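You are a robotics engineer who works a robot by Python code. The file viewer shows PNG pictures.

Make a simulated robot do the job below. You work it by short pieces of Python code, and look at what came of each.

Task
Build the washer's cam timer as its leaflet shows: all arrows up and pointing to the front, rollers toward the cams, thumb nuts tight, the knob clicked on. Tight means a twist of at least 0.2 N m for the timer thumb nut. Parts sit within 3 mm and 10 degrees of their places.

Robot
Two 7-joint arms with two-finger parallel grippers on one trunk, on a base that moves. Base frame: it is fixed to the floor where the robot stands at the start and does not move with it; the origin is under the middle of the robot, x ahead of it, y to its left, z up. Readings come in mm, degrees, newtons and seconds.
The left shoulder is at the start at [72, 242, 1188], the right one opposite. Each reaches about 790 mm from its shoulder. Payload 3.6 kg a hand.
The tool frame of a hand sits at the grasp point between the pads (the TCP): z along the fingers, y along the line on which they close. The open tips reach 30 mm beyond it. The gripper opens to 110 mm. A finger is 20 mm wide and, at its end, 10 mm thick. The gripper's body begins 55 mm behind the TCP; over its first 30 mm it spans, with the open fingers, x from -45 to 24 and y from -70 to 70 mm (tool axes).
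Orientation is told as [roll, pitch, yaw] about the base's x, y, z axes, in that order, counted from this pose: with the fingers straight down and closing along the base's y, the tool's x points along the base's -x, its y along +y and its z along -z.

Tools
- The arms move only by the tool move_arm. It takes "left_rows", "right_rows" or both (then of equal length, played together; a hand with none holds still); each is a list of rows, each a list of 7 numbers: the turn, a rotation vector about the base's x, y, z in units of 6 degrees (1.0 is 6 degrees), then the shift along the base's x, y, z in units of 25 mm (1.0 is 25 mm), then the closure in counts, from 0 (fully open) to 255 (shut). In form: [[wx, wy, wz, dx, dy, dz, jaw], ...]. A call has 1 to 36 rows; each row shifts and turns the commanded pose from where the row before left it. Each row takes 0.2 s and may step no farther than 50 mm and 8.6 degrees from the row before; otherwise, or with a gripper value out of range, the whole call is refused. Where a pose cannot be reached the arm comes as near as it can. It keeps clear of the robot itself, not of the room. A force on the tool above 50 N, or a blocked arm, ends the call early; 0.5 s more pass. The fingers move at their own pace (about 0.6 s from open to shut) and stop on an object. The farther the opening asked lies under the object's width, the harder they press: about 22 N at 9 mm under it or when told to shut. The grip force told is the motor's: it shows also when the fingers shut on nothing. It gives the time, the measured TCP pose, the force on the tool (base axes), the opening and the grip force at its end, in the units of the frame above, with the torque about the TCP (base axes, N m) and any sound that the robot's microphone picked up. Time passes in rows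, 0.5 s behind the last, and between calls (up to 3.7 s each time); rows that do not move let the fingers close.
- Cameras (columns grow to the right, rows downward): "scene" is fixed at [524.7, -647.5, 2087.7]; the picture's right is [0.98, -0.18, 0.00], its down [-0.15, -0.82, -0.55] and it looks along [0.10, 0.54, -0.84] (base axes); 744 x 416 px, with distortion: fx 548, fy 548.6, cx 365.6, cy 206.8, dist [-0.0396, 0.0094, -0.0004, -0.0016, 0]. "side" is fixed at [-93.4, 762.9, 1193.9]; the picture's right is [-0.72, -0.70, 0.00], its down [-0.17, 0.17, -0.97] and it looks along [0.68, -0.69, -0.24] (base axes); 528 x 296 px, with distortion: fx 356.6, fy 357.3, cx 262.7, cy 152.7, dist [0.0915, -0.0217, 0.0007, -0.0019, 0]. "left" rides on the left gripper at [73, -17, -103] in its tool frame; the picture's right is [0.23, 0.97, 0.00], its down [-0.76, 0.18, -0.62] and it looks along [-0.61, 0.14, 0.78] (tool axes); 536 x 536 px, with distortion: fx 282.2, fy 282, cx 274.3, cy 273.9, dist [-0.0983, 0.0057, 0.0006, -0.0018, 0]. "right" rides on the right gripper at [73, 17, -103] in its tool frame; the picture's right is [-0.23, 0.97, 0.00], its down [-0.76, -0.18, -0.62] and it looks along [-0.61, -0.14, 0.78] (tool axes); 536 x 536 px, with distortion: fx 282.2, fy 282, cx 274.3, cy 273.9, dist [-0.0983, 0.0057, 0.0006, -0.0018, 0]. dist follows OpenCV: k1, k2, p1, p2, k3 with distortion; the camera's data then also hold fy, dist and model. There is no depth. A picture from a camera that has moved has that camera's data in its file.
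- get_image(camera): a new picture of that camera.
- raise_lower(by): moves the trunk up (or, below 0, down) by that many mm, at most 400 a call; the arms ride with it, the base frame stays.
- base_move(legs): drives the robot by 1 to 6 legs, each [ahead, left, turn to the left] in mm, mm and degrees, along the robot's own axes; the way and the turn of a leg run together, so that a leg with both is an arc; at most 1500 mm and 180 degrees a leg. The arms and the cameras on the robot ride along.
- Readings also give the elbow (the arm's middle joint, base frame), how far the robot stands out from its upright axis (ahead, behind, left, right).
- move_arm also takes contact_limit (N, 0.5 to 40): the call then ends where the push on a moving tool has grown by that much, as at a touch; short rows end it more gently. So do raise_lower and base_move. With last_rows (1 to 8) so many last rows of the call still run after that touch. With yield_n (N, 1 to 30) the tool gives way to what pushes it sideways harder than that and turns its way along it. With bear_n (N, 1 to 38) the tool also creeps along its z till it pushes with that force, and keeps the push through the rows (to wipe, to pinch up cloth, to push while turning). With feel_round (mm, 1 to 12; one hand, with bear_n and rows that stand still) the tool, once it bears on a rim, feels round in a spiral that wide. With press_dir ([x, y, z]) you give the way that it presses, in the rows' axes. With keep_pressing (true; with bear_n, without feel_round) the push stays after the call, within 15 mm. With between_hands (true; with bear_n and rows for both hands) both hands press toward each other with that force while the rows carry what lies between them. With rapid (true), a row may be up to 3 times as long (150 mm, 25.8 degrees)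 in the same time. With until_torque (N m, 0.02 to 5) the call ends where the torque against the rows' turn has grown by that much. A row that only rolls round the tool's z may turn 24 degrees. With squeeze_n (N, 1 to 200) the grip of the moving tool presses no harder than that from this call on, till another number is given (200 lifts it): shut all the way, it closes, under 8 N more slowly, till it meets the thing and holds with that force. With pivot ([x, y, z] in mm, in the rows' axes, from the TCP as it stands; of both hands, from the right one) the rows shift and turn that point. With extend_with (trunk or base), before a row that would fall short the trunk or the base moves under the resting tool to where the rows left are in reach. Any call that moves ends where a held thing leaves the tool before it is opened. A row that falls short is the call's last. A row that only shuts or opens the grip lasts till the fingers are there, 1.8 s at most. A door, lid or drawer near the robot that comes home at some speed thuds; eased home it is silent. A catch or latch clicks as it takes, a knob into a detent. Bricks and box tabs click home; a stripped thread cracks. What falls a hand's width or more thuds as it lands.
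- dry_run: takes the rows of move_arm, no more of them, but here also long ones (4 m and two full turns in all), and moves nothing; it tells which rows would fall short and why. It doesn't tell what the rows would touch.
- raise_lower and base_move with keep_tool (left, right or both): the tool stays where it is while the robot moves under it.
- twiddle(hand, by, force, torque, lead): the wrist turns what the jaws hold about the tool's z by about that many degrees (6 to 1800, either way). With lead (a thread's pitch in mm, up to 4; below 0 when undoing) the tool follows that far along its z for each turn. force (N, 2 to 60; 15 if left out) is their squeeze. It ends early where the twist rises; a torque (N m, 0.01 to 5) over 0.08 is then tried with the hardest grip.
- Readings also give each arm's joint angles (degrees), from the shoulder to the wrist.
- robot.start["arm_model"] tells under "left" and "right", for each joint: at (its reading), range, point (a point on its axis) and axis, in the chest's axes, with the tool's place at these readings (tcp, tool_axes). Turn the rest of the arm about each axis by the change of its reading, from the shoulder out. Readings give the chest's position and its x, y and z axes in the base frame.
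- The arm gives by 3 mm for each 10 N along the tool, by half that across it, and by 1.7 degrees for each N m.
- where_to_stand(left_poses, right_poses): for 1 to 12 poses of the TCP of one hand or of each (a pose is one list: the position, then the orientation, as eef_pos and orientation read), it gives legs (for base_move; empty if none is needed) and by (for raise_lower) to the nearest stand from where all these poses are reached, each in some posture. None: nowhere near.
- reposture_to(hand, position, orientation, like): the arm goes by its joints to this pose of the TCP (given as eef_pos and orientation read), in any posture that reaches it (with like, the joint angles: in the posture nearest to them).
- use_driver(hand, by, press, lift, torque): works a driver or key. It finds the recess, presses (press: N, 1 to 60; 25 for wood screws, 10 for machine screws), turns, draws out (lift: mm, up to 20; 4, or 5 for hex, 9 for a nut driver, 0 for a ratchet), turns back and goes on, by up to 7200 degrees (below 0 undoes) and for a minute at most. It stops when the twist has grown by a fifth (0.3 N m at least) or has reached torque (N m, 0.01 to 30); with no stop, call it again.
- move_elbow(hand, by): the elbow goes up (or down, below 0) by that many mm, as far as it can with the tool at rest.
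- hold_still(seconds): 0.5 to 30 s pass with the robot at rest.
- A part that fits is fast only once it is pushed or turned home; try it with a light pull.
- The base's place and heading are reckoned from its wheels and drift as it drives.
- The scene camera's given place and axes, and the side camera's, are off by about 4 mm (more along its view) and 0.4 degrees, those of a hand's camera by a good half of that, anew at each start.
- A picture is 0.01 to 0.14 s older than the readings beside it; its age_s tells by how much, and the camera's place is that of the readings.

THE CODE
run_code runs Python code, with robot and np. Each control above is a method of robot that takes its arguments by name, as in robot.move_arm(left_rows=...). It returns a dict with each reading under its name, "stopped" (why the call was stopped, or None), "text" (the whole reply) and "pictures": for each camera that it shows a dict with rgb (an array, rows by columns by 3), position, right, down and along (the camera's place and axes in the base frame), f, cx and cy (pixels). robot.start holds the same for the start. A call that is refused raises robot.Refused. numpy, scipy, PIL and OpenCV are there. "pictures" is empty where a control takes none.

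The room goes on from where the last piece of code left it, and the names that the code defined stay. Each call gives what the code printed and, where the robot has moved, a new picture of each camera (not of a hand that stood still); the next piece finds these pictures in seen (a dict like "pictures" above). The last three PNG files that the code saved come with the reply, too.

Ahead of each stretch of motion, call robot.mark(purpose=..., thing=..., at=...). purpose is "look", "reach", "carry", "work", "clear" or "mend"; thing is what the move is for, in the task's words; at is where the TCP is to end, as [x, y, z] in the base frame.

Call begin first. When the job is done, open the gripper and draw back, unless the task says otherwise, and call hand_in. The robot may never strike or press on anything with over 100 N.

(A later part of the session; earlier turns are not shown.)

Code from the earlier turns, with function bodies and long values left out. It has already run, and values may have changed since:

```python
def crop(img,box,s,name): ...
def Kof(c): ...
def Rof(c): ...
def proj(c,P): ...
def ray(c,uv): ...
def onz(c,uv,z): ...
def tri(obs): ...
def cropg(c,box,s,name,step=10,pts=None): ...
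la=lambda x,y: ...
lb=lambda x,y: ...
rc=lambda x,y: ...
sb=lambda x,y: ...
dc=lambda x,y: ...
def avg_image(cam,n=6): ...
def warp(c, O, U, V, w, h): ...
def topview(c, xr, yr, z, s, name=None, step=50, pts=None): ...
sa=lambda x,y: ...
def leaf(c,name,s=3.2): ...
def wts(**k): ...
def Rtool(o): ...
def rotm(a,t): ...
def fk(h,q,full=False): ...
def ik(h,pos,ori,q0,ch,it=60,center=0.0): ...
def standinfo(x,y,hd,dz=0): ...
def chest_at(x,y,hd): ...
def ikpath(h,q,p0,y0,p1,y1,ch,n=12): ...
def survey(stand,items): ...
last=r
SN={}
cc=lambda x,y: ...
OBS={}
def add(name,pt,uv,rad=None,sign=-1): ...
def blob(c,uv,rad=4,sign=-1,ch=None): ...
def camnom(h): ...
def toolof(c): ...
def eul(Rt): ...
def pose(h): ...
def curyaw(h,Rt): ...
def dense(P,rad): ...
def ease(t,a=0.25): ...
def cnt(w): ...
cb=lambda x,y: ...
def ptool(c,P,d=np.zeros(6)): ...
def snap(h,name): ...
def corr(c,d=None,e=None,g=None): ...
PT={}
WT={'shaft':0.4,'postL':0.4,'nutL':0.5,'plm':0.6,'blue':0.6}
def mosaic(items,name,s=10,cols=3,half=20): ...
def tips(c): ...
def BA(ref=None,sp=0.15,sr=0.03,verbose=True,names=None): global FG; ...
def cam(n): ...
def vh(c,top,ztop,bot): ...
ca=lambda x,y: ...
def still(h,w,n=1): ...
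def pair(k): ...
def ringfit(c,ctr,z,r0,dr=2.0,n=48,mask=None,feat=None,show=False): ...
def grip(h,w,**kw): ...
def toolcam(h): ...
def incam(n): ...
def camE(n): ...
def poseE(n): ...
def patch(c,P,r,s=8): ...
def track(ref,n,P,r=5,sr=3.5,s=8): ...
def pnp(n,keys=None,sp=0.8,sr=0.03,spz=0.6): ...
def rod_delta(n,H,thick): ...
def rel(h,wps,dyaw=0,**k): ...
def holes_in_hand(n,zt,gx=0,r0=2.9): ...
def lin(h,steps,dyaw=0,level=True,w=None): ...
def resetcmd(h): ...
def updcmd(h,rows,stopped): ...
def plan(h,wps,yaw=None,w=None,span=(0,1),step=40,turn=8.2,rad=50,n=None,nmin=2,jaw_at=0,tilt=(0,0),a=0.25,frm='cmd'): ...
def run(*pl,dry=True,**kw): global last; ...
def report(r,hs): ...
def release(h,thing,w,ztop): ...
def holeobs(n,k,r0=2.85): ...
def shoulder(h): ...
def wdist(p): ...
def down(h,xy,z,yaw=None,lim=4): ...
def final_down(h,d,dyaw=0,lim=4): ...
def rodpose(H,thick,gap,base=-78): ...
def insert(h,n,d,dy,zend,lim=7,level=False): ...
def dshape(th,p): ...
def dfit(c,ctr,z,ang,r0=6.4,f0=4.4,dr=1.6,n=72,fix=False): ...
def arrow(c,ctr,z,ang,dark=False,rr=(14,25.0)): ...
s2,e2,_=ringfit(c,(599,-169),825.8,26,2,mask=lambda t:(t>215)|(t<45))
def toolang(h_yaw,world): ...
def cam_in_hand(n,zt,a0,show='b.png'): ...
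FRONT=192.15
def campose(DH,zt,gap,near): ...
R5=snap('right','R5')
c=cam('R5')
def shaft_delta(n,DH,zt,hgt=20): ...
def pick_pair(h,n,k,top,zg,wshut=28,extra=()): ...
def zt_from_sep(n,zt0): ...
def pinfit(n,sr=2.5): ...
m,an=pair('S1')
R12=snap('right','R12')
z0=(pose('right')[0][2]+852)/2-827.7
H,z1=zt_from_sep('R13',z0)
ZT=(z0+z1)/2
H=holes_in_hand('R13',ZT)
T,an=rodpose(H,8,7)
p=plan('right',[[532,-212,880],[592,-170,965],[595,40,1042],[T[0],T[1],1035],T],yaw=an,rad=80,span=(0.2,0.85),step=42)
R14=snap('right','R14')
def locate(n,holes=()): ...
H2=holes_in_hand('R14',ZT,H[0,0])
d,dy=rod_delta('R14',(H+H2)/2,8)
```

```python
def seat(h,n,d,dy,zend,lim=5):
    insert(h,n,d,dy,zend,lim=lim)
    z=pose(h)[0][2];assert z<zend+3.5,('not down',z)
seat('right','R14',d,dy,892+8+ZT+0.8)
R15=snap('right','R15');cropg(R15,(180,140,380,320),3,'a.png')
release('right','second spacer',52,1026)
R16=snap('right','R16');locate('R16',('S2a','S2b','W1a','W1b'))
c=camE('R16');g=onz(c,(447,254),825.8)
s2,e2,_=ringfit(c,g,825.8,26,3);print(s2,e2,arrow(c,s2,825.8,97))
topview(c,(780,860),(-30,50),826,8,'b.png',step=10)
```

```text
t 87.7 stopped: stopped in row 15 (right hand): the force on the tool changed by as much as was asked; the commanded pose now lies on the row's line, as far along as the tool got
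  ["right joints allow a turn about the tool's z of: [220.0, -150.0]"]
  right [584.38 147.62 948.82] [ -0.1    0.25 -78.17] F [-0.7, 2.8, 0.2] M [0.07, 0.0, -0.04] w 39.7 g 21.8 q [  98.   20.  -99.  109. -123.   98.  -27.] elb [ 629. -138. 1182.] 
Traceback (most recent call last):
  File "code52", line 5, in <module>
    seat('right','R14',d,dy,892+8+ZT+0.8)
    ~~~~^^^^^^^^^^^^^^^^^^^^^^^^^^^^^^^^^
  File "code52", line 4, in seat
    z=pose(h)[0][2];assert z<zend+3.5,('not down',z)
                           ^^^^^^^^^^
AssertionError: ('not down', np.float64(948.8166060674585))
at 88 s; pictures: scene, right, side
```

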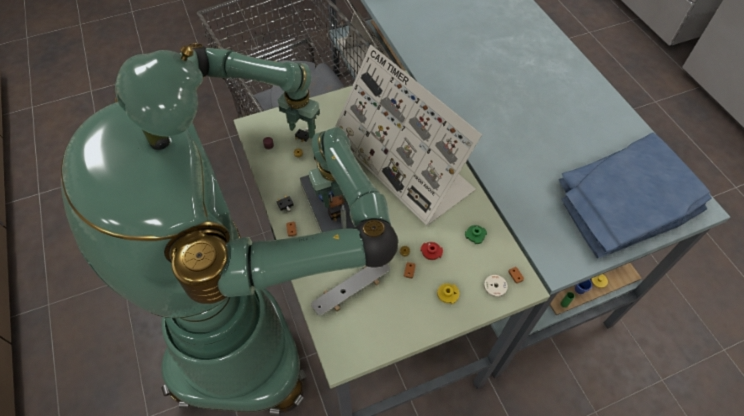

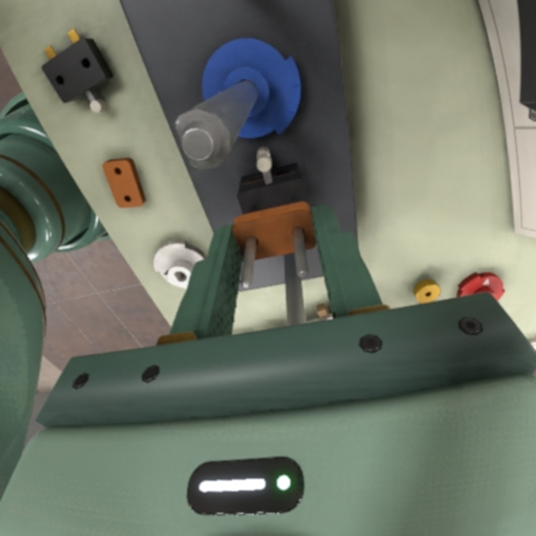

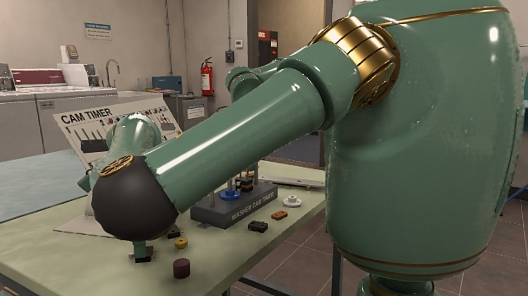

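```python
z=pose('right')[0][2]
final_down('right',[-0.1,0.7,892+8+ZT+0.8-z],lim=7)
assert pose('right')[0][2]<928.5
release('right','second spacer',52,1026)
R16=snap('right','R16');locate('R16',('S2a','S2b','W1a','W1b'))
c=camE('R16');g=onz(c,(447,254),825.8)
s2,e2,_=ringfit(c,g,825.8,26,3);print(s2,e2,arrow(c,s2,825.8,97))
topview(c,(780,860),(-30,50),826,8,'b.png',step=10)
```

```text
t 89.5 stopped: None
  ["right joints allow a turn about the tool's z of: [220.0, -150.0]"]
  right [584.01 147.54 925.25] [ -0.15   0.39 -78.12] F [0.4, 2.1, 0.2] M [0.02, -0.01, 0.0] w 39.7 g 21.8 q [  96.   20. -100.  108. -125.   96.  -26.] elb [ 626. -136. 1168.] 
  err vs cmd [-0.27 -0.77  0.38] [0.13 0.07 0.05]
t 91.3 stopped: None
  ["right joints allow a turn about the tool's z of: [230.0, -140.0]"]
  right [ 584.94  146.99 1025.31] [ -0.11   0.41 -78.  ] F [0.1, 0.5, 0.2] M [0.02, -0.02, -0.01] w 52.7 g 0.0 q [ 107.   21.  -94.  109. -115.  104.  -31.] elb [ 624. -143. 1228.] 
  err vs cmd [ 0.79 -0.94 -0.69] [ 0.09 -0.    0.15]
pin [ 0.19 -0.24] 0.54
R16 E [-0.19  0.2   0.   -0.01  0.    0.01] {'shaft': [0.0, -0.1], 'S2a': [0.1, 0.3], 'S2b': [-0.4, -0.1], 'W1a': [0.0, -0.0], 'W1b': [0.1, 0.2]}
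[813.75121441  16.23151947  27.26783851] 0.3418779721855021 (np.float64(92.19306171412603), np.float64(16.106304551085298))
at 91 s; pictures: scene, right, side, b.png
```

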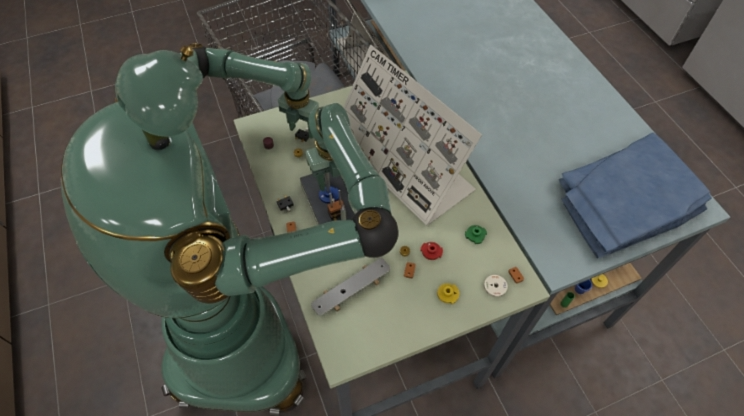

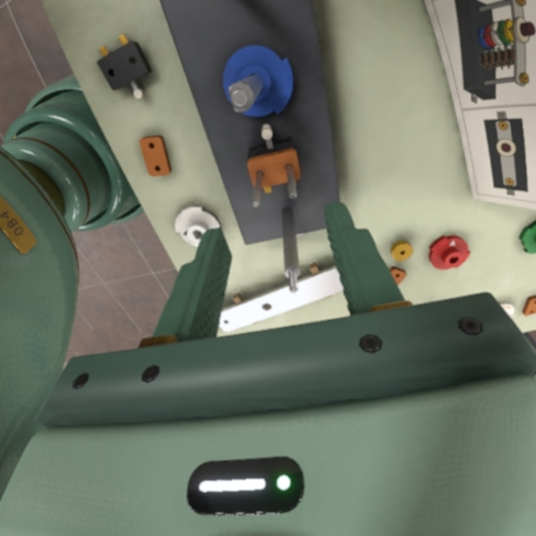

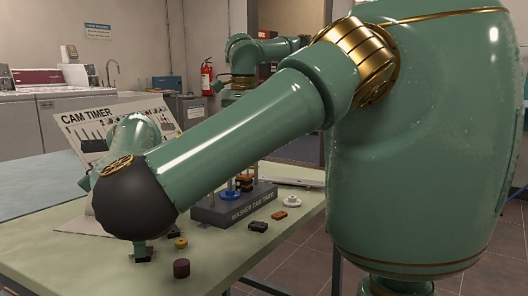

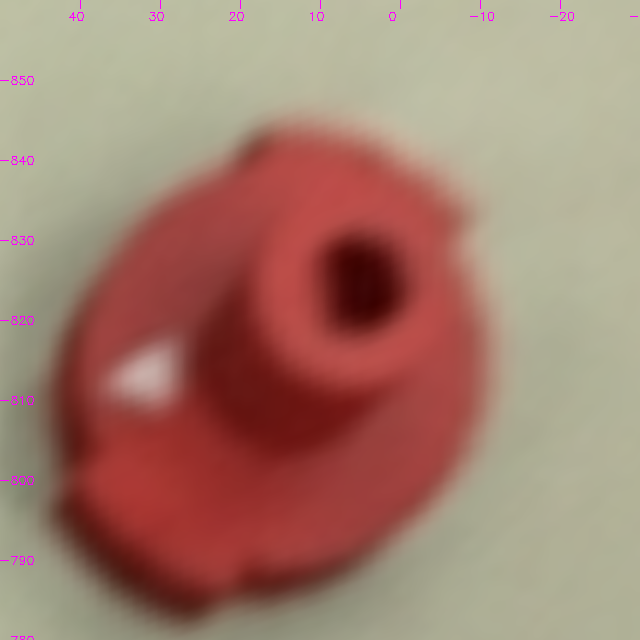

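```python
m=onz(c,proj(c,[824.5,5,826])[0],839.7);print(m)
robot.mark(purpose='reach',thing='red cam',at=[m[0],m[1],882])
p=plan('right',[[660,105,1040],[m[0],m[1],1000],[m[0],m[1],882]],yaw=-150,w=46,rad=100,span=(0.05,0.85),step=44)
print(p['n'],wdist(p))
run(p);R17=snap('right','R17')
def camfit(n,g,ang,dark=False):
    c=cam(n);g=onz(c,blob(c,proj(c,[g[0],g[1],839.7])[0],14),839.7)
    s,e,E=dfit(c,g,839.7,ang,r0=6.2,f0=4.2);ar=arrow(c,s,825.7,s[3],dark);print('D',s.round(2),round(e,2),'arrow',np.round(ar,1))
    topview(c,(s[0]-36,s[0]+36),(s[1]-36,s[1]+36),825.7,8,'b.png',step=10,pts=[s[:2],s[:2]+19*np.array([np.cos(np.radians(ar[0])),np.sin(np.radians(ar[0]))])])
    mosaic([(SN[n],E.mean(0),E)],'a.png',s=12,cols=1,half=24)
    return s,ar[0]
s,ar=camfit('R17',m,94)
```

```text
[813.64742212  14.89311326 839.7       ]
13 (396, 534)
t 94.2 stopped: None
  ["right joints allow a turn about the tool's z of: [190.0, -170.0]"]
  right [813.65  16.38 880.41] [   0.16   -0.36 -150.13] F [-0.5, 0.2, 0.3] M [-0.02, 0.02, 0.02] w 45.4 g 0.0 q [  89.   30.  -96.   66. -121.   92.   -4.] elb [ 621. -188. 1138.] 
  err vs cmd [ 0.01  1.49 -1.59] [-0.32  0.23 -0.13]
D [814.75  14.36   6.18  96.21   4.22] 0.05 arrow [100.7  18. ]
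at 94 s; pictures: scene, right, side, b.png, a.png
```

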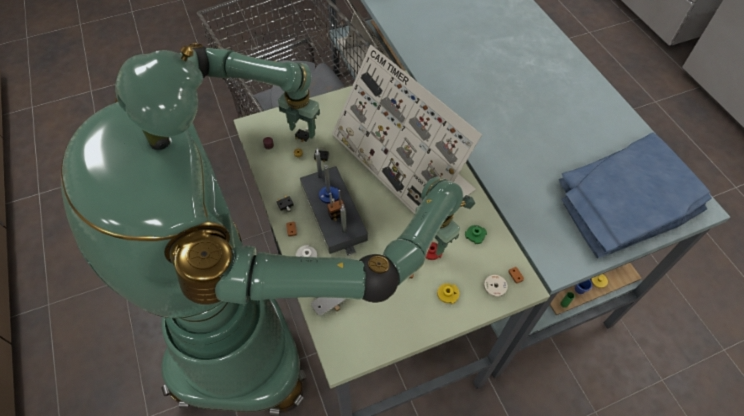

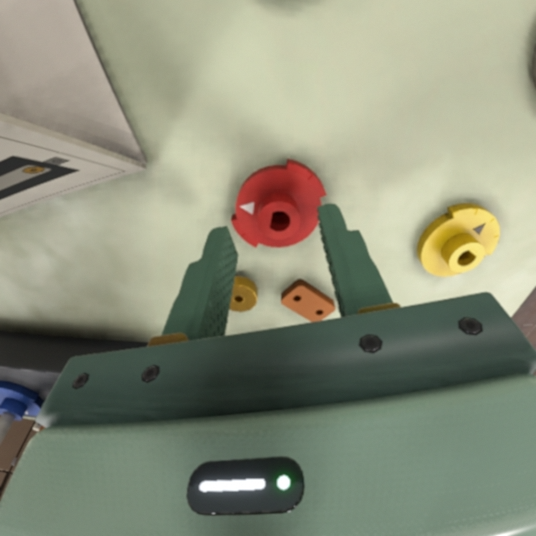

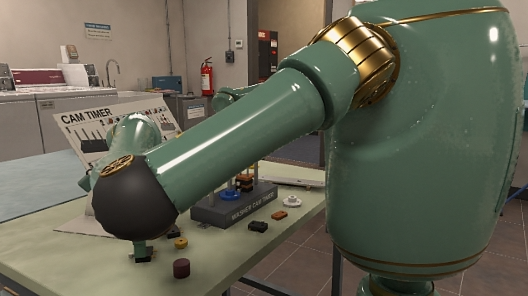

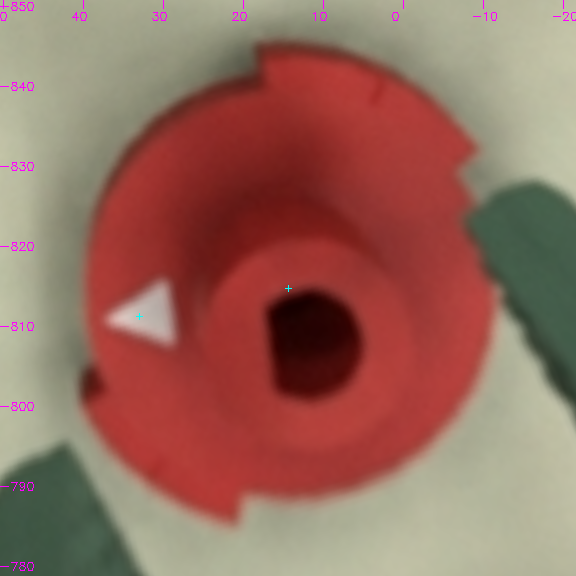

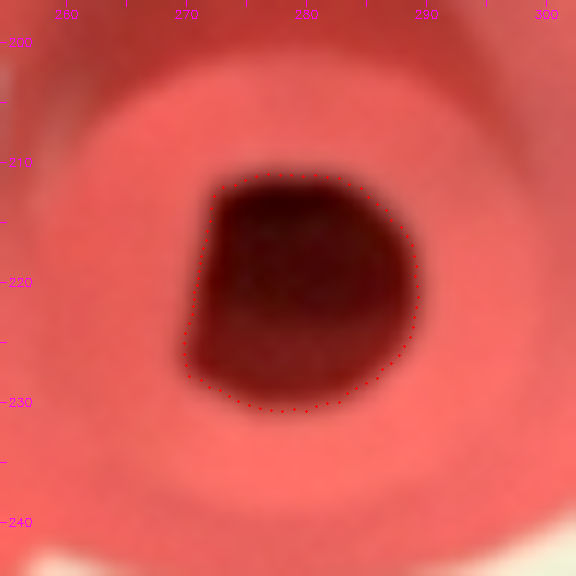

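```python
def pick_cam(n,s,zg=859.3):
    pt,Rt=toolof(SN[n])
    final_down('right',[s[0]-pt[0],s[1]-pt[1],zg-pt[2]])
    z=pose('right')[0][2];assert last['stopped'] is None and zg-2<z<zg+2.2,z
    grip('right',12);assert 21<last['right_width']<24.5
    return (pose('right')[0][2]+z+zg)/3-839.7
print(arrow(cam('R17'),s,827.6,97))
ZT=pick_cam('R17',s)
R18=snap('right','R18')
a0=toolang(eul(pose('right')[1])[2],97.7)
DH=cam_in_hand('R18',ZT,a0);print('expected',a0,ZT)
DH[3]=(DH[3]+a0)/2 if abs(DH[3]-a0)<4 else DH[3]
T,yw=campose(DH,ZT,5,-55);print(T,yw)
robot.mark(purpose='carry',thing='red cam',at=[T[0],T[1],945])
p=plan('right',[[812,15,970],[680,130,1066],[T[0],T[1],1060],T],yaw=yw,rad=100,span=(0.08,0.92),step=42)
print(p['n'],wdist(p),np.c_[p['P'],p['Y']].round(0).tolist())
run(p);R19=snap('right','R19')
c=cam('R19');ks=('rodF','rodB','postL','postR','shaft','S2a','S2b','W1a','W1b','W4a','W4b');print({k:proj(c,PT[k])[0].round(1).tolist() for k in ks})
cropg(R19,(80,20,440,320),3.6,'a.png',pts=[proj(c,PT[k])[0] for k in ks])
```

```text
(np.float64(97.81639720948232), np.float64(17.95672667123525))
t 95.9 stopped: None
  ["right joints allow a turn about the tool's z of: [190.0, -170.0]"]
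  right [814.37  13.   858.67] [   0.12   -0.39 -150.12] F [-0.3, 0.3, -0.8] M [-0.04, 0.01, 0.0] w 45.4 g 0.0 q [  87.   29.  -96.   64. -121.   90.   -4.] elb [ 616. -187. 1127.] 
  err vs cmd [-0.38 -0.25 -1.83] [-0.22  0.22 -0.09]
t 96.6 stopped: None
  ["right joints allow a turn about the tool's z of: [190.0, -170.0]"]
  right [814.11  13.97 860.55] [   0.15   -0.31 -150.15] F [0.0, 0.1, 0.4] M [0.01, -0.04, -0.02] w 22.8 g 21.9 q [  87.   29.  -96.   64. -121.   90.   -5.] elb [ 624. -186. 1128.] [0.17, -0.15, 0.37]
  err vs cmd [-0.56  0.77  0.42] [-0.16  0.09 -0.1 ]
D [  0.66   0.25   6.19 -66.41   4.37] 0.04 expected -67.85481926656125 19.80549287298868
[ 571.52183617  209.99851077 1038.16366525] -54.98387057944049
17 (437, 540) [[815.0, 13.0, 860.0, -150.0], [815.0, 13.0, 864.0, -150.0], [814.0, 13.0, 876.0, -149.0], [814.0, 14.0, 896.0, -145.0], [810.0, 17.0, 924.0, -138.0], [800.0, 26.0, 955.0, -130.0], [783.0, 40.0, 982.0, -122.0], [764.0, 57.0, 1004.0, -114.0], [741.0, 77.0, 1021.0, -106.0], [718.0, 97.0, 1036.0, -99.0], [693.0, 117.0, 1049.0, -91.0], [668.0, 138.0, 1058.0, -83.0], [641.0, 159.0, 1063.0, -75.0], [614.0, 179.0, 1062.0, -67.0], [591.0, 196.0, 1059.0, -60.0], [576.0, 207.0, 1052.0, -56.0], [572.0, 210.0, 1042.0, -55.0], [572.0, 210.0, 1038.0, -55.0]]
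t 100.3 stopped: None
  ["right joints allow a turn about the tool's z of: [250.0, -120.0]"]
  right [ 571.46  209.6  1038.96] [ -0.21   0.   -55.33] F [-0.3, -0.5, -0.8] M [-0.01, 0.0, 0.04] w 22.8 g 22.2 q [ 110.    9.  -94.   98. -112.  104.  -53.] elb [ 616.  -75. 1246.] 
  err vs cmd [-0.06 -0.39  0.8 ] [-0.12  0.18 -0.35]
{'rodF': [247.5, 264.8], 'rodB': [277.4, 268.6], 'postL': [297.7, 75.8], 'postR': [252.9, 334.7], 'shaft': [275.5, 216.4], 'S2a': [157.6, 175.0], 'S2b': [160.3, 154.6], 'W1a': [150.0, 80.8], 'W1b': [174.8, 80.7], 'W4a': [360.2, -32.7], 'W4b': [338.9, -54.6]}
at 100 s; pictures: scene, right, side, b.png, a.png
```

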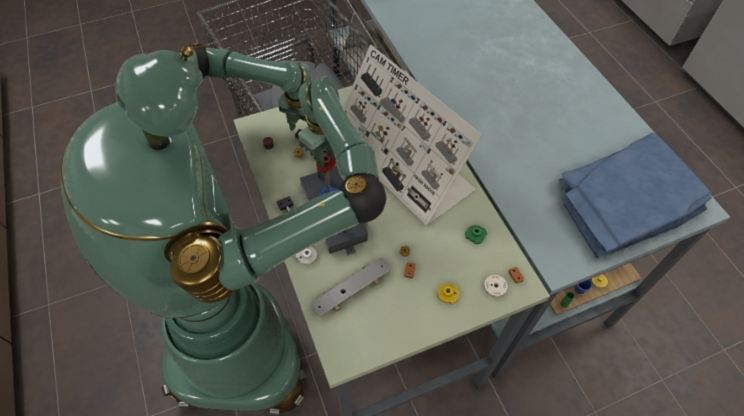

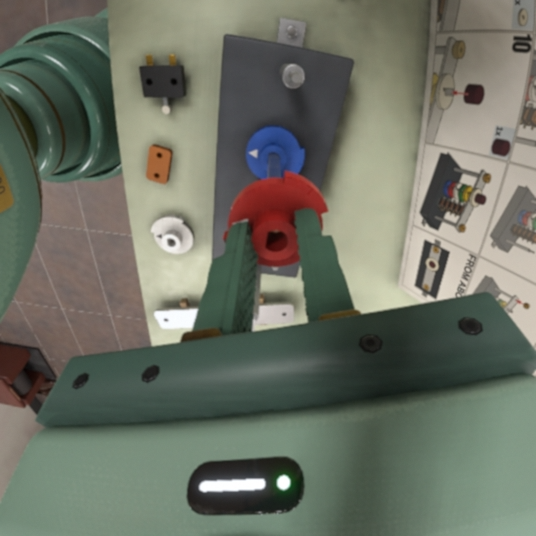

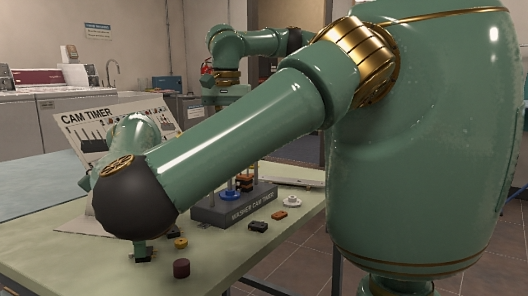

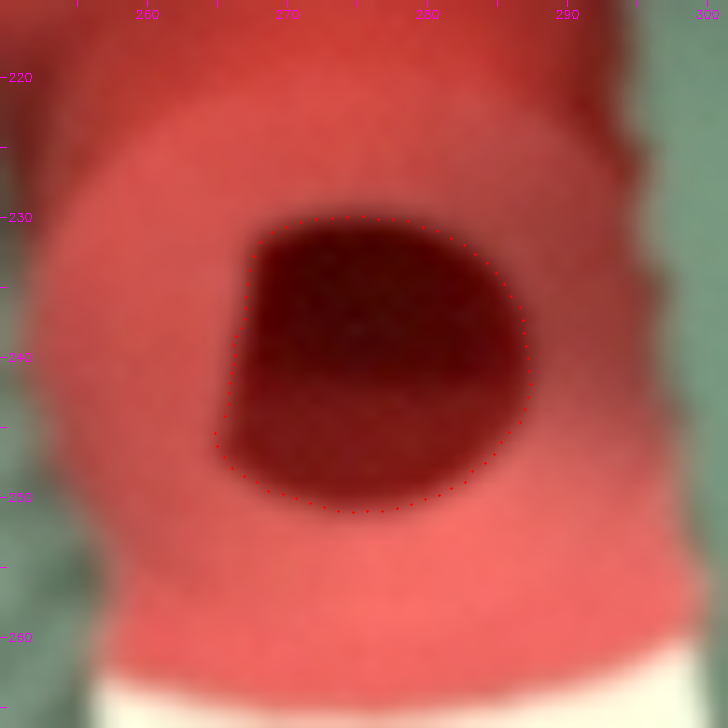

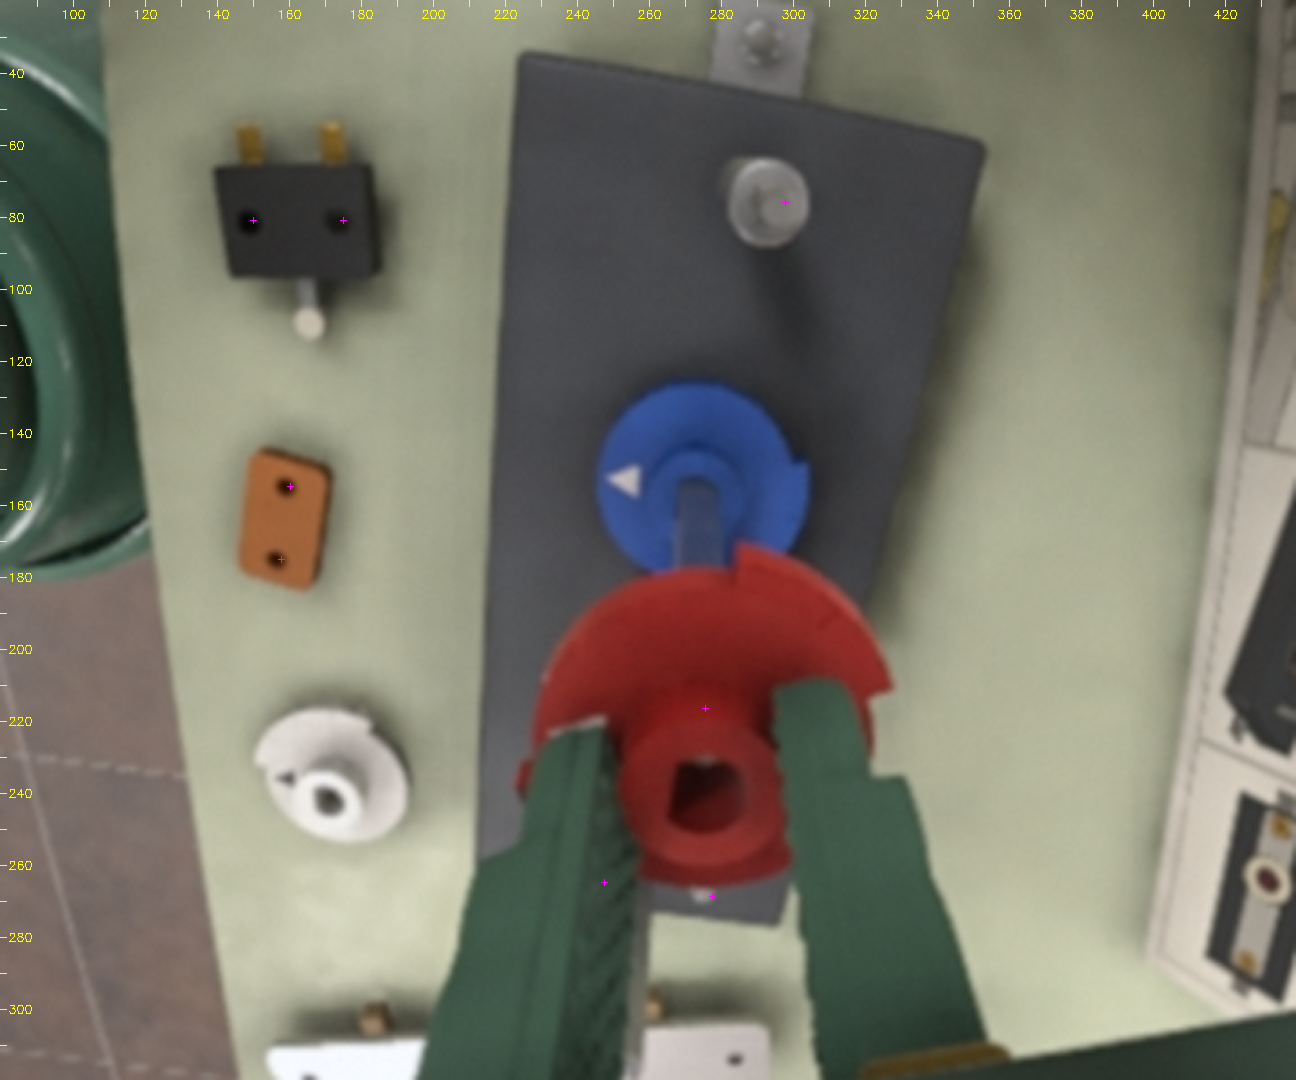

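```python
for k in ('S2a','S2b','W1a','W1b'): holeobs('R19',k)
add('R19','plb',(283.7,313.5),4)
pnp('R19')
for z in (960,962,964,966):
    out=[]
    for n,g in (('R19',(292.7,75.3)),('R5',(173.5,149))):
        c=camE(n);s,e,E=ringfit(c,onz(c,g,z),z,6,1.5);out.append((s.round(2).tolist(),round(e,2)))
    print(z,out,PT['postL'].round(2))
c=camE('R19');s,e,E=ringfit(c,onz(c,(292.7,75.3),963),963,6,1.5)
c=camE('R5');s,e,E2=ringfit(c,onz(c,(173.5,149),963),963,6,1.5)
mosaic([(R19,E.mean(0),np.r_[E,proj(camE('R19'),PT['postL'])]),(R5,E2.mean(0),E2)],'a.png',s=12,cols=2,half=20)
DH2=cam_in_hand('R19',ZT,DH[3],None)
d,dy=shaft_delta('R19',DH,ZT)
```

```text
R19 E [ 1.52  0.8   0.44 -0.   -0.01  0.01] {'S2a': [0.2, -0.0], 'S2b': [-0.1, -0.3], 'W1a': [-0.2, 0.0], 'W1b': [0.1, 0.1], 'plb': [0.2, 0.3]}
960 [([557.01, 278.53, 6.05], np.float64(0.05)), ([555.96, 278.9, 5.92], np.float64(0.14))] [556.2  278.95 980.52]
962 [([556.88, 278.55, 5.99], np.float64(0.05)), ([556.78, 278.69, 5.86], np.float64(0.13))] [556.2  278.95 980.52]
964 [([556.74, 278.58, 5.92], np.float64(0.05)), ([557.6, 278.48, 5.79], np.float64(0.13))] [556.2  278.95 980.52]
966 [([556.62, 278.59, 5.85], np.float64(0.05)), ([558.41, 278.27, 5.72], np.float64(0.14))] [556.2  278.95 980.52]
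D [  0.42   0.1    6.   -67.26   4.44] 0.09 delta [-1.35 -0.33 -6.23] dyaw 0.34 true TCP [ 572.99  210.41 1039.4 ]
at 100 s; pictures: a.png
```

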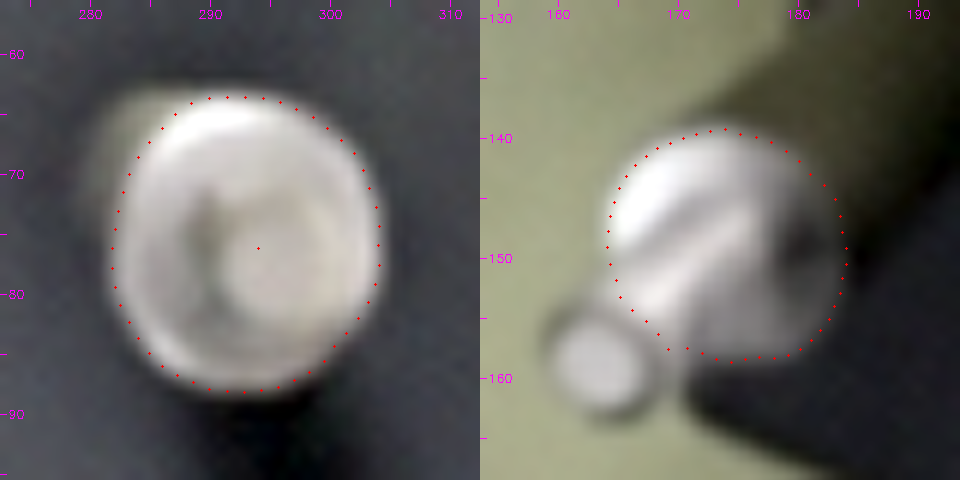

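```python
PT['shL']=np.array([556.8,278.62,962.1])
def shoulderobs(n,k='shL'):
    c=cam(n);P=PT[k];s,e,E=ringfit(c,P,P[2],5.95,2.2);s,e,E=ringfit(c,s,P[2],5.95,1.2);print(k,s.round(2),round(e,2))
    if e<0.2 and abs(s[2]-5.95)<0.35: OBS[(n,k)]=proj(c,[s[0],s[1],P[2]])[0]
shoulderobs('R19');shoulderobs('R5');WT[('R5','shL')]=0.5
seat('right','R19',d,dy,943.5,lim=7)
release('right','red cam',36,1036)
R20=snap('right','R20');cropg(R20,(120,40,400,300),4,'a.png')
cropg(robot.get_image(camera='side')['pictures']['side'],(170,130,310,240),6,'c.png')
```

```text
shL [555.31 277.76   5.97] 0.05
shL [556.52 277.69   5.85] 0.12
t 105.3 stopped: None
  ["right joints allow a turn about the tool's z of: [240.0, -130.0]"]
  right [570.86 209.43 942.34] [ -0.12  -0.16 -54.76] F [0.9, 0.6, -1.0] M [0.02, -0.01, 0.01] w 22.8 g 21.9 q [  99.    8. -100.   98. -119.   96.  -48.] elb [ 620.  -70. 1185.] 
  err vs cmd [ 0.7  -0.18 -0.06] [-0.18 -0.02 -0.07]
t 107.1 stopped: None
  ["right joints allow a turn about the tool's z of: [250.0, -120.0]"]
  right [ 569.32  210.44 1038.31] [ -0.02  -0.16 -54.76] F [-0.2, 1.1, -0.2] M [0.0, 0.0, 0.01] w 35.8 g 0.1 q [ 110.    9.  -95.   99. -112.  103.  -52.] elb [ 613.  -74. 1244.] 
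  err vs cmd [-0.94  0.85  2.31] [-0.1  -0.1  -0.05]
at 107 s; pictures: scene, right, side, a.png, c.png
```

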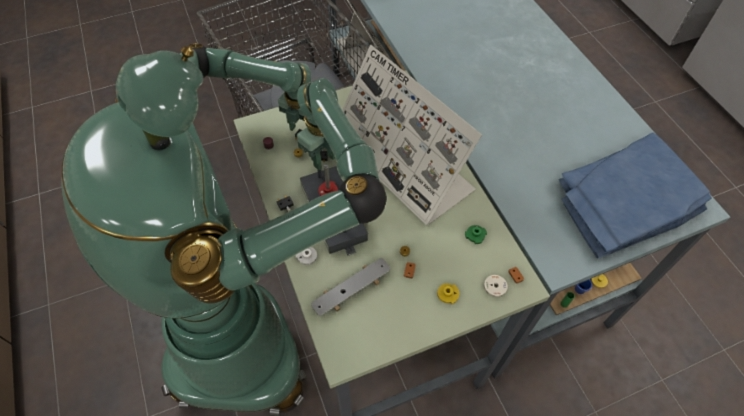

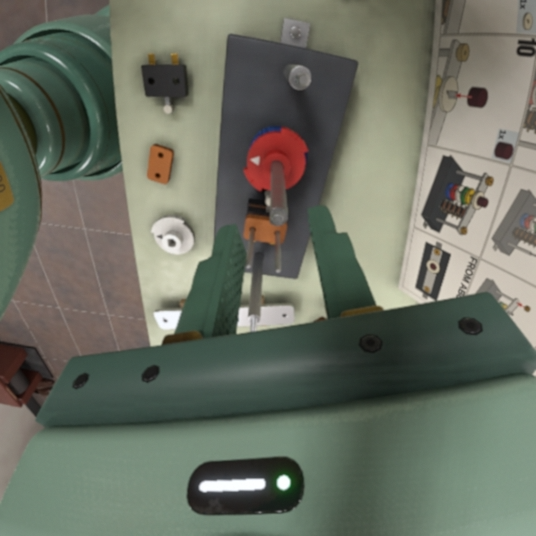

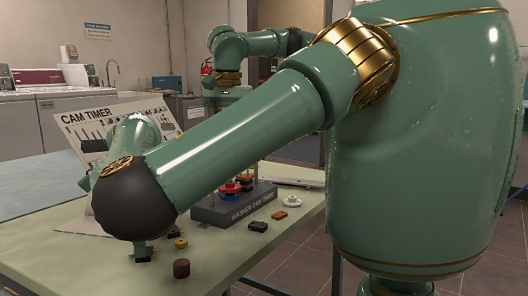

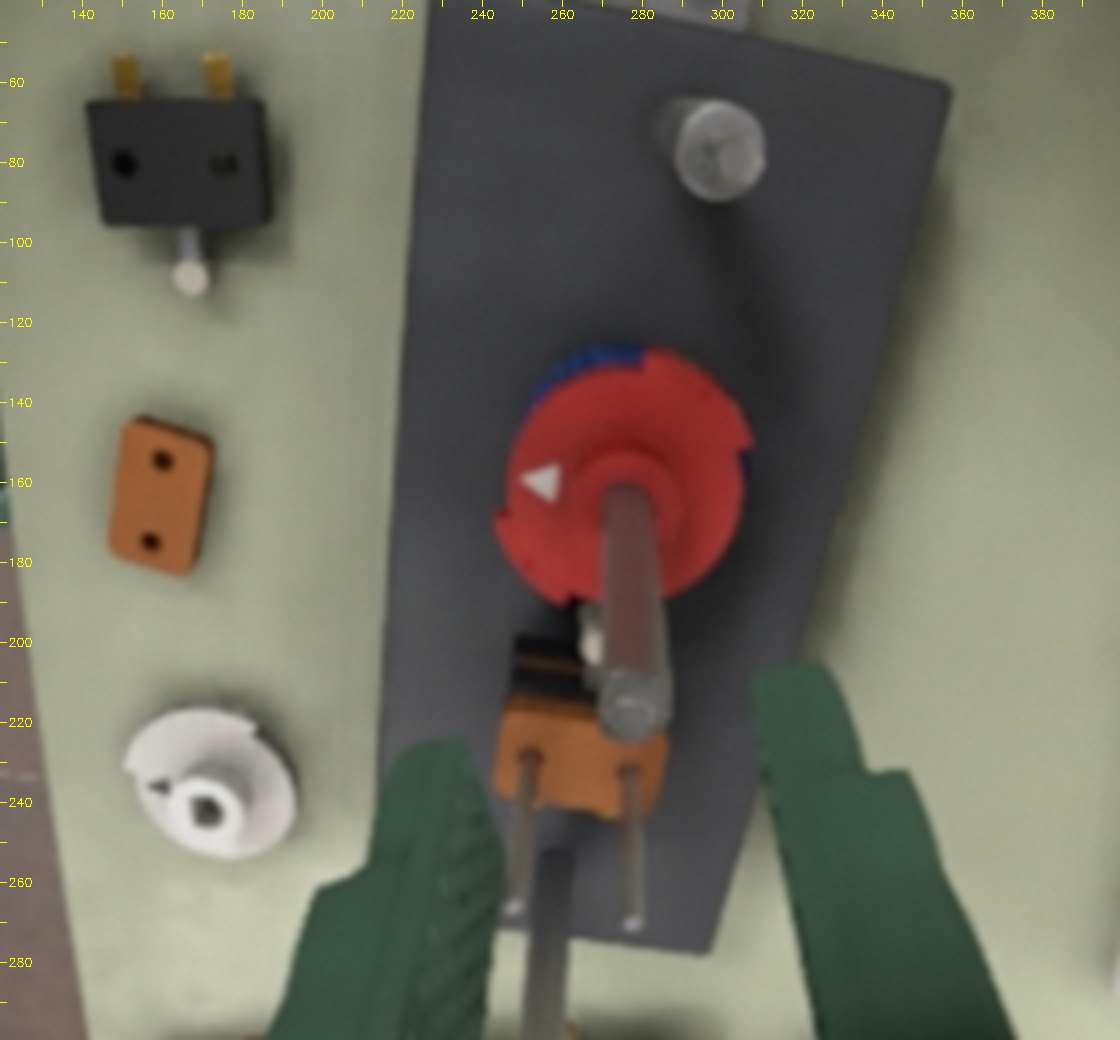

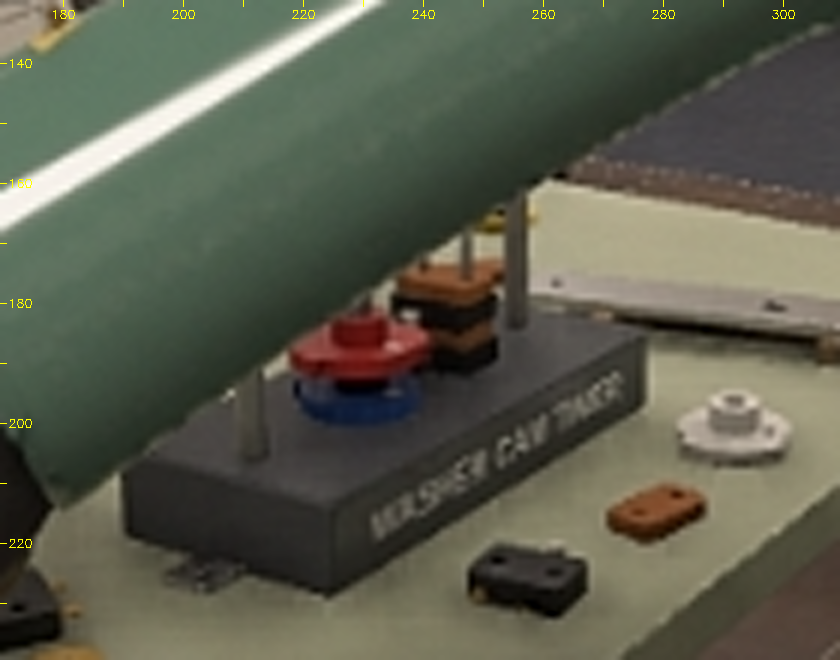

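```python
for k in ('S2a','S2b','W1a'): holeobs('R20',k)
shoulderobs('R20');add('R20','rodF',(247.3,266),3,1);add('R20','rodB',(277.3,270),3,1);pnp('R20')
def cam_height(n,z0,dark=False):
    c=camE(n);out=[]
    for z in (z0-4,z0,z0+4):
        a,r_=arrow(c,PT['shaft'],z,FRONT,dark);out.append((z,round(a,1),round(r_,1)))
    print(out)
cam_height('R19',867.6);cam_height('R20',887.6)
c=camE('R20');m=onz(c,(170.8,241.8),839.7);print(m,arrow(c,m,827.6,200,True))
robot.mark(purpose='reach',thing='white cam',at=[m[0],m[1],882])
p=plan('right',[[530,140,1042],[m[0],m[1],1010],[m[0],m[1],882]],yaw=-68,w=46,rad=70,span=(0.1,0.7),step=38)
print(p['n'],wdist(p),np.c_[p['P'],p['Y']].round(0).tolist())
run(p);R21=snap('right','R21')
def camfit(n,g,ang,dark=False):
    c=cam(n);g=onz(c,blob(c,proj(c,[g[0],g[1],839.7])[0],14),839.7)
    s,e,E=dfit(c,g,839.7,ang,r0=6.2,f0=4.2);ar=arrow(c,s,827.6,s[3],dark);print('D',s.round(2),round(e,2),'arrow',np.round(ar,1))
    topview(c,(s[0]-36,s[0]+36),(s[1]-36,s[1]+36),827.6,8,'b.png',step=10,pts=[s[:2],s[:2]+ar[1]*np.array([np.cos(np.radians(ar[0])),np.sin(np.radians(ar[0]))])])
    mosaic([(SN[n],E.mean(0),E)],'a.png',s=12,cols=1,half=24)
    return s,ar[0]
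s,ar=camfit('R21',m,200,True)
```

```text
shL [556.33 279.09   6.01] 0.05
R20 E [ 0.45 -0.3  -0.41  0.02  0.01 -0.01] {'S2a': [0.3, -0.1], 'S2b': [-0.2, -0.1], 'W1a': [-0.2, -0.4], 'shL': [-0.0, 0.4], 'rodF': [0.0, -0.0], 'rodB': [0.2, -0.1]}
[(863.6, np.float64(-161.7), np.float64(18.6)), (867.6, np.float64(-165.1), np.float64(18.4)), (871.6, np.float64(-168.5), np.float64(18.3))]
[(883.6, np.float64(-162.0), np.float64(18.4)), (887.6, np.float64(-165.8), np.float64(18.2)), (891.6, np.float64(-169.5), np.float64(18.2))]
[490.52449247  58.46676148 839.7       ] (np.float64(-161.7168278361004), np.float64(17.809896550917365))
11 (269, 435) [[570.0, 210.0, 1036.0, -55.0], [567.0, 204.0, 1037.0, -55.0], [557.0, 188.0, 1038.0, -56.0], [542.0, 160.0, 1039.0, -58.0], [525.0, 130.0, 1035.0, -60.0], [510.0, 99.0, 1026.0, -63.0], [498.0, 74.0, 1006.0, -65.0], [492.0, 61.0, 974.0, -67.0], [491.0, 58.0, 939.0, -68.0], [491.0, 58.0, 908.0, -68.0], [491.0, 58.0, 888.0, -68.0], [491.0, 58.0, 882.0, -68.0]]
t 109.8 stopped: None
  ["right joints allow a turn about the tool's z of: [210.0, -190.0]"]
  right [490.63  57.82 883.36] [  0.15  -0.08 -67.68] F [-0.3, -0.4, 0.2] M [-0.01, 0.01, 0.0] w 45.8 g 0.0 q [  91.   30. -109.  134. -139.   95.  -17.] elb [ 620. -192. 1138.] 
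  err vs cmd [ 0.1  -0.64  1.36] [-0.02 -0.17  0.32]
D [492.07  56.82   6.21 195.47   4.32] 0.05 arrow [-165.    17.6]
at 110 s; pictures: scene, right, side, b.png, a.png
```

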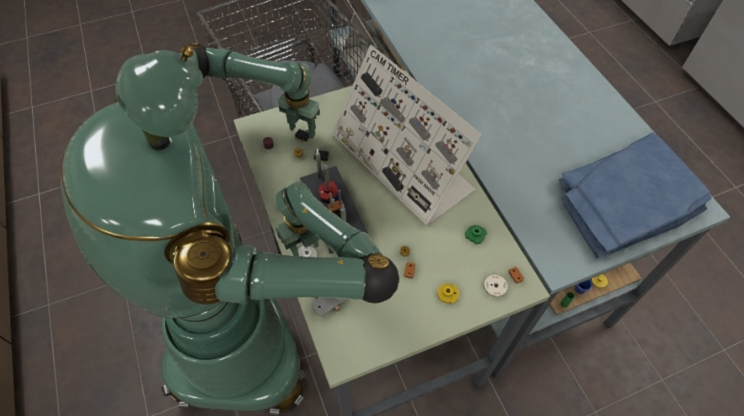

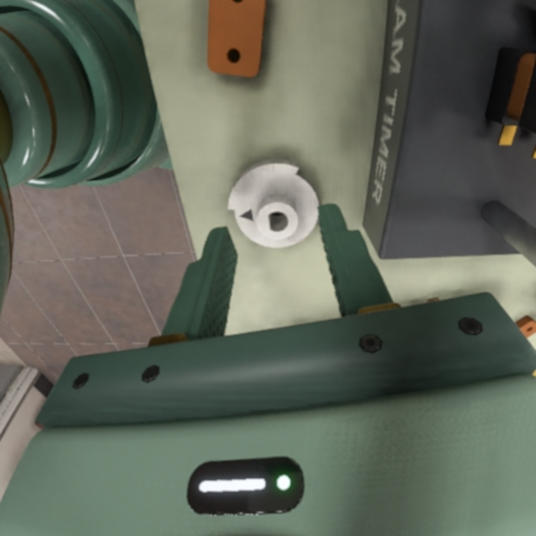

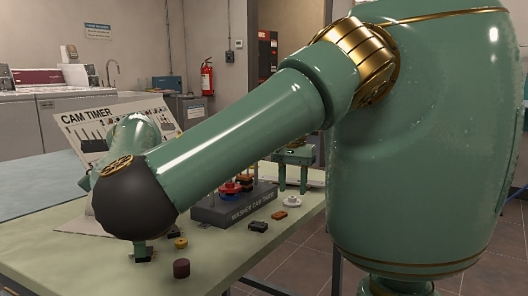

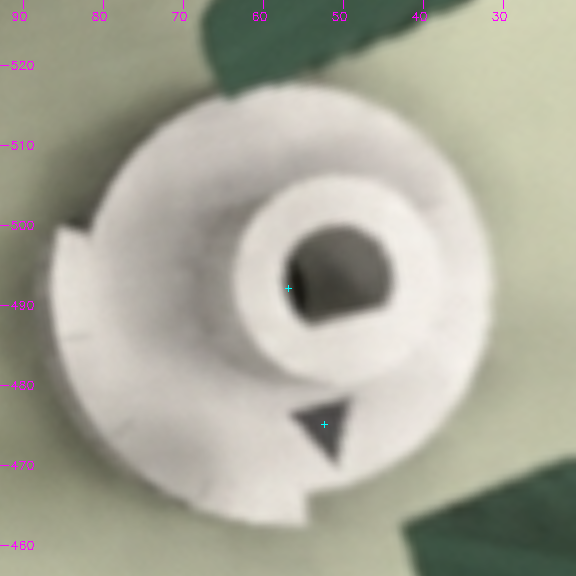

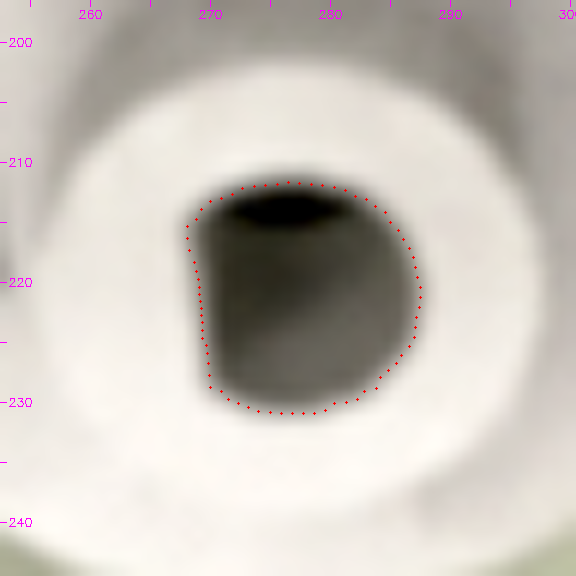

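```python
ZT=pick_cam('R21',s)
R22=snap('right','R22')
a0=toolang(eul(pose('right')[1])[2],195.2)
DH=cam_in_hand('R22',ZT,a0);print('expected',a0,ZT)
assert abs(DH[3]-a0)<4; DH[3]=(DH[3]+a0)/2
T,yw=campose(DH,ZT,5,-70);print(T,yw)
robot.mark(purpose='carry',thing='white cam',at=[T[0],T[1],943])
p=plan('right',[[490,57,1010],[525,140,1062],[T[0],T[1],1060],T],yaw=yw,rad=70,span=(0.2,0.9),step=40)
print(p['n'],wdist(p),np.c_[p['P'],p['Y']].round(0).tolist())
run(p);R23=snap('right','R23')
for k in ('S2a','S2b','W1a','W1b'): holeobs('R23',k)
shoulderobs('R23');pnp('R23')
c=camE('R23');ks=('rodF','rodB','postL','postR','shaft','S2a','S2b','W1a','W1b','plb')
cropg(R23,(80,20,440,320),3,'a.png',pts=[proj(c,PT[k])[0] for k in ks])
DH2=cam_in_hand('R23',ZT,DH[3],None)
d,dy=shaft_delta('R23',DH,ZT)
```

```text
t 111.4 stopped: None
  ["right joints allow a turn about the tool's z of: [210.0, -190.0]"]
  right [492.72  57.12 858.61] [  0.21  -0.22 -67.75] F [0.2, -0.2, 0.1] M [0.03, -0.03, 0.0] w 45.8 g 0.0 q [  88.   30. -111.  132. -142.   92.  -17.] elb [ 618. -191. 1124.] 
  err vs cmd [ 0.75 -0.27  0.52] [-0.12 -0.25  0.21]
t 112.0 stopped: None
  ["right joints allow a turn about the tool's z of: [210.0, -190.0]"]
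  right [492.77  56.95 856.92] [  0.05  -0.1  -67.99] F [0.5, -0.5, 0.5] M [-0.01, -0.01, 0.0] w 22.8 g 21.8 q [  88.   30. -111.  132. -142.   92.  -17.] elb [ 618. -190. 1124.] [-0.05, -0.21, 0.65]
  err vs cmd [ 0.71 -0.41 -1.23] [-0.06 -0.03 -0.05]
D [  0.5    0.12   6.31 -84.     4.4 ] 0.05 expected -83.19148615426779 18.577151531010827
[ 571.38813476  210.17183387 1036.9353239 ] -71.4468073543332
12 (269, 438) [[492.0, 57.0, 858.0, -68.0], [492.0, 57.0, 864.0, -68.0], [492.0, 57.0, 883.0, -68.0], [491.0, 57.0, 915.0, -68.0], [491.0, 58.0, 953.0, -68.0], [493.0, 64.0, 990.0, -69.0], [501.0, 82.0, 1022.0, -69.0], [513.0, 111.0, 1043.0, -70.0], [529.0, 142.0, 1056.0, -70.0], [548.0, 175.0, 1061.0, -71.0], [565.0, 201.0, 1057.0, -71.0], [571.0, 210.0, 1043.0, -71.0], [571.0, 210.0, 1037.0, -71.0]]
t 114.7 stopped: None
  ["right joints allow a turn about the tool's z of: [230.0, -140.0]"]
  right [ 571.55  209.56 1037.73] [  0.02   0.13 -71.41] F [-0.4, -1.1, -0.2] M [-0.01, 0.01, 0.06] w 22.8 g 22.1 q [ 109.    9.  -94.   98. -113.  105.  -37.] elb [ 618.  -74. 1240.] 
  err vs cmd [ 0.16 -0.61  0.8 ] [0.13 0.02 0.04]
shL [556.39 278.06   6.06] 0.05
R23 E [ 0.44  0.56 -0.42  0.01 -0.01  0.  ] {'S2a': [0.0, 0.0], 'S2b': [0.2, 0.0], 'W1a': [-0.1, 0.1], 'W1b': [0.2, -0.3], 'shL': [-0.1, 0.0]}
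D [  0.46   0.08   6.23 -83.72   4.44] 0.05 delta [-0.59 -0.04 -5.38] dyaw -0.04 true TCP [ 571.99  210.12 1037.31]
at 115 s; pictures: scene, right, side, b.png, a.png
```

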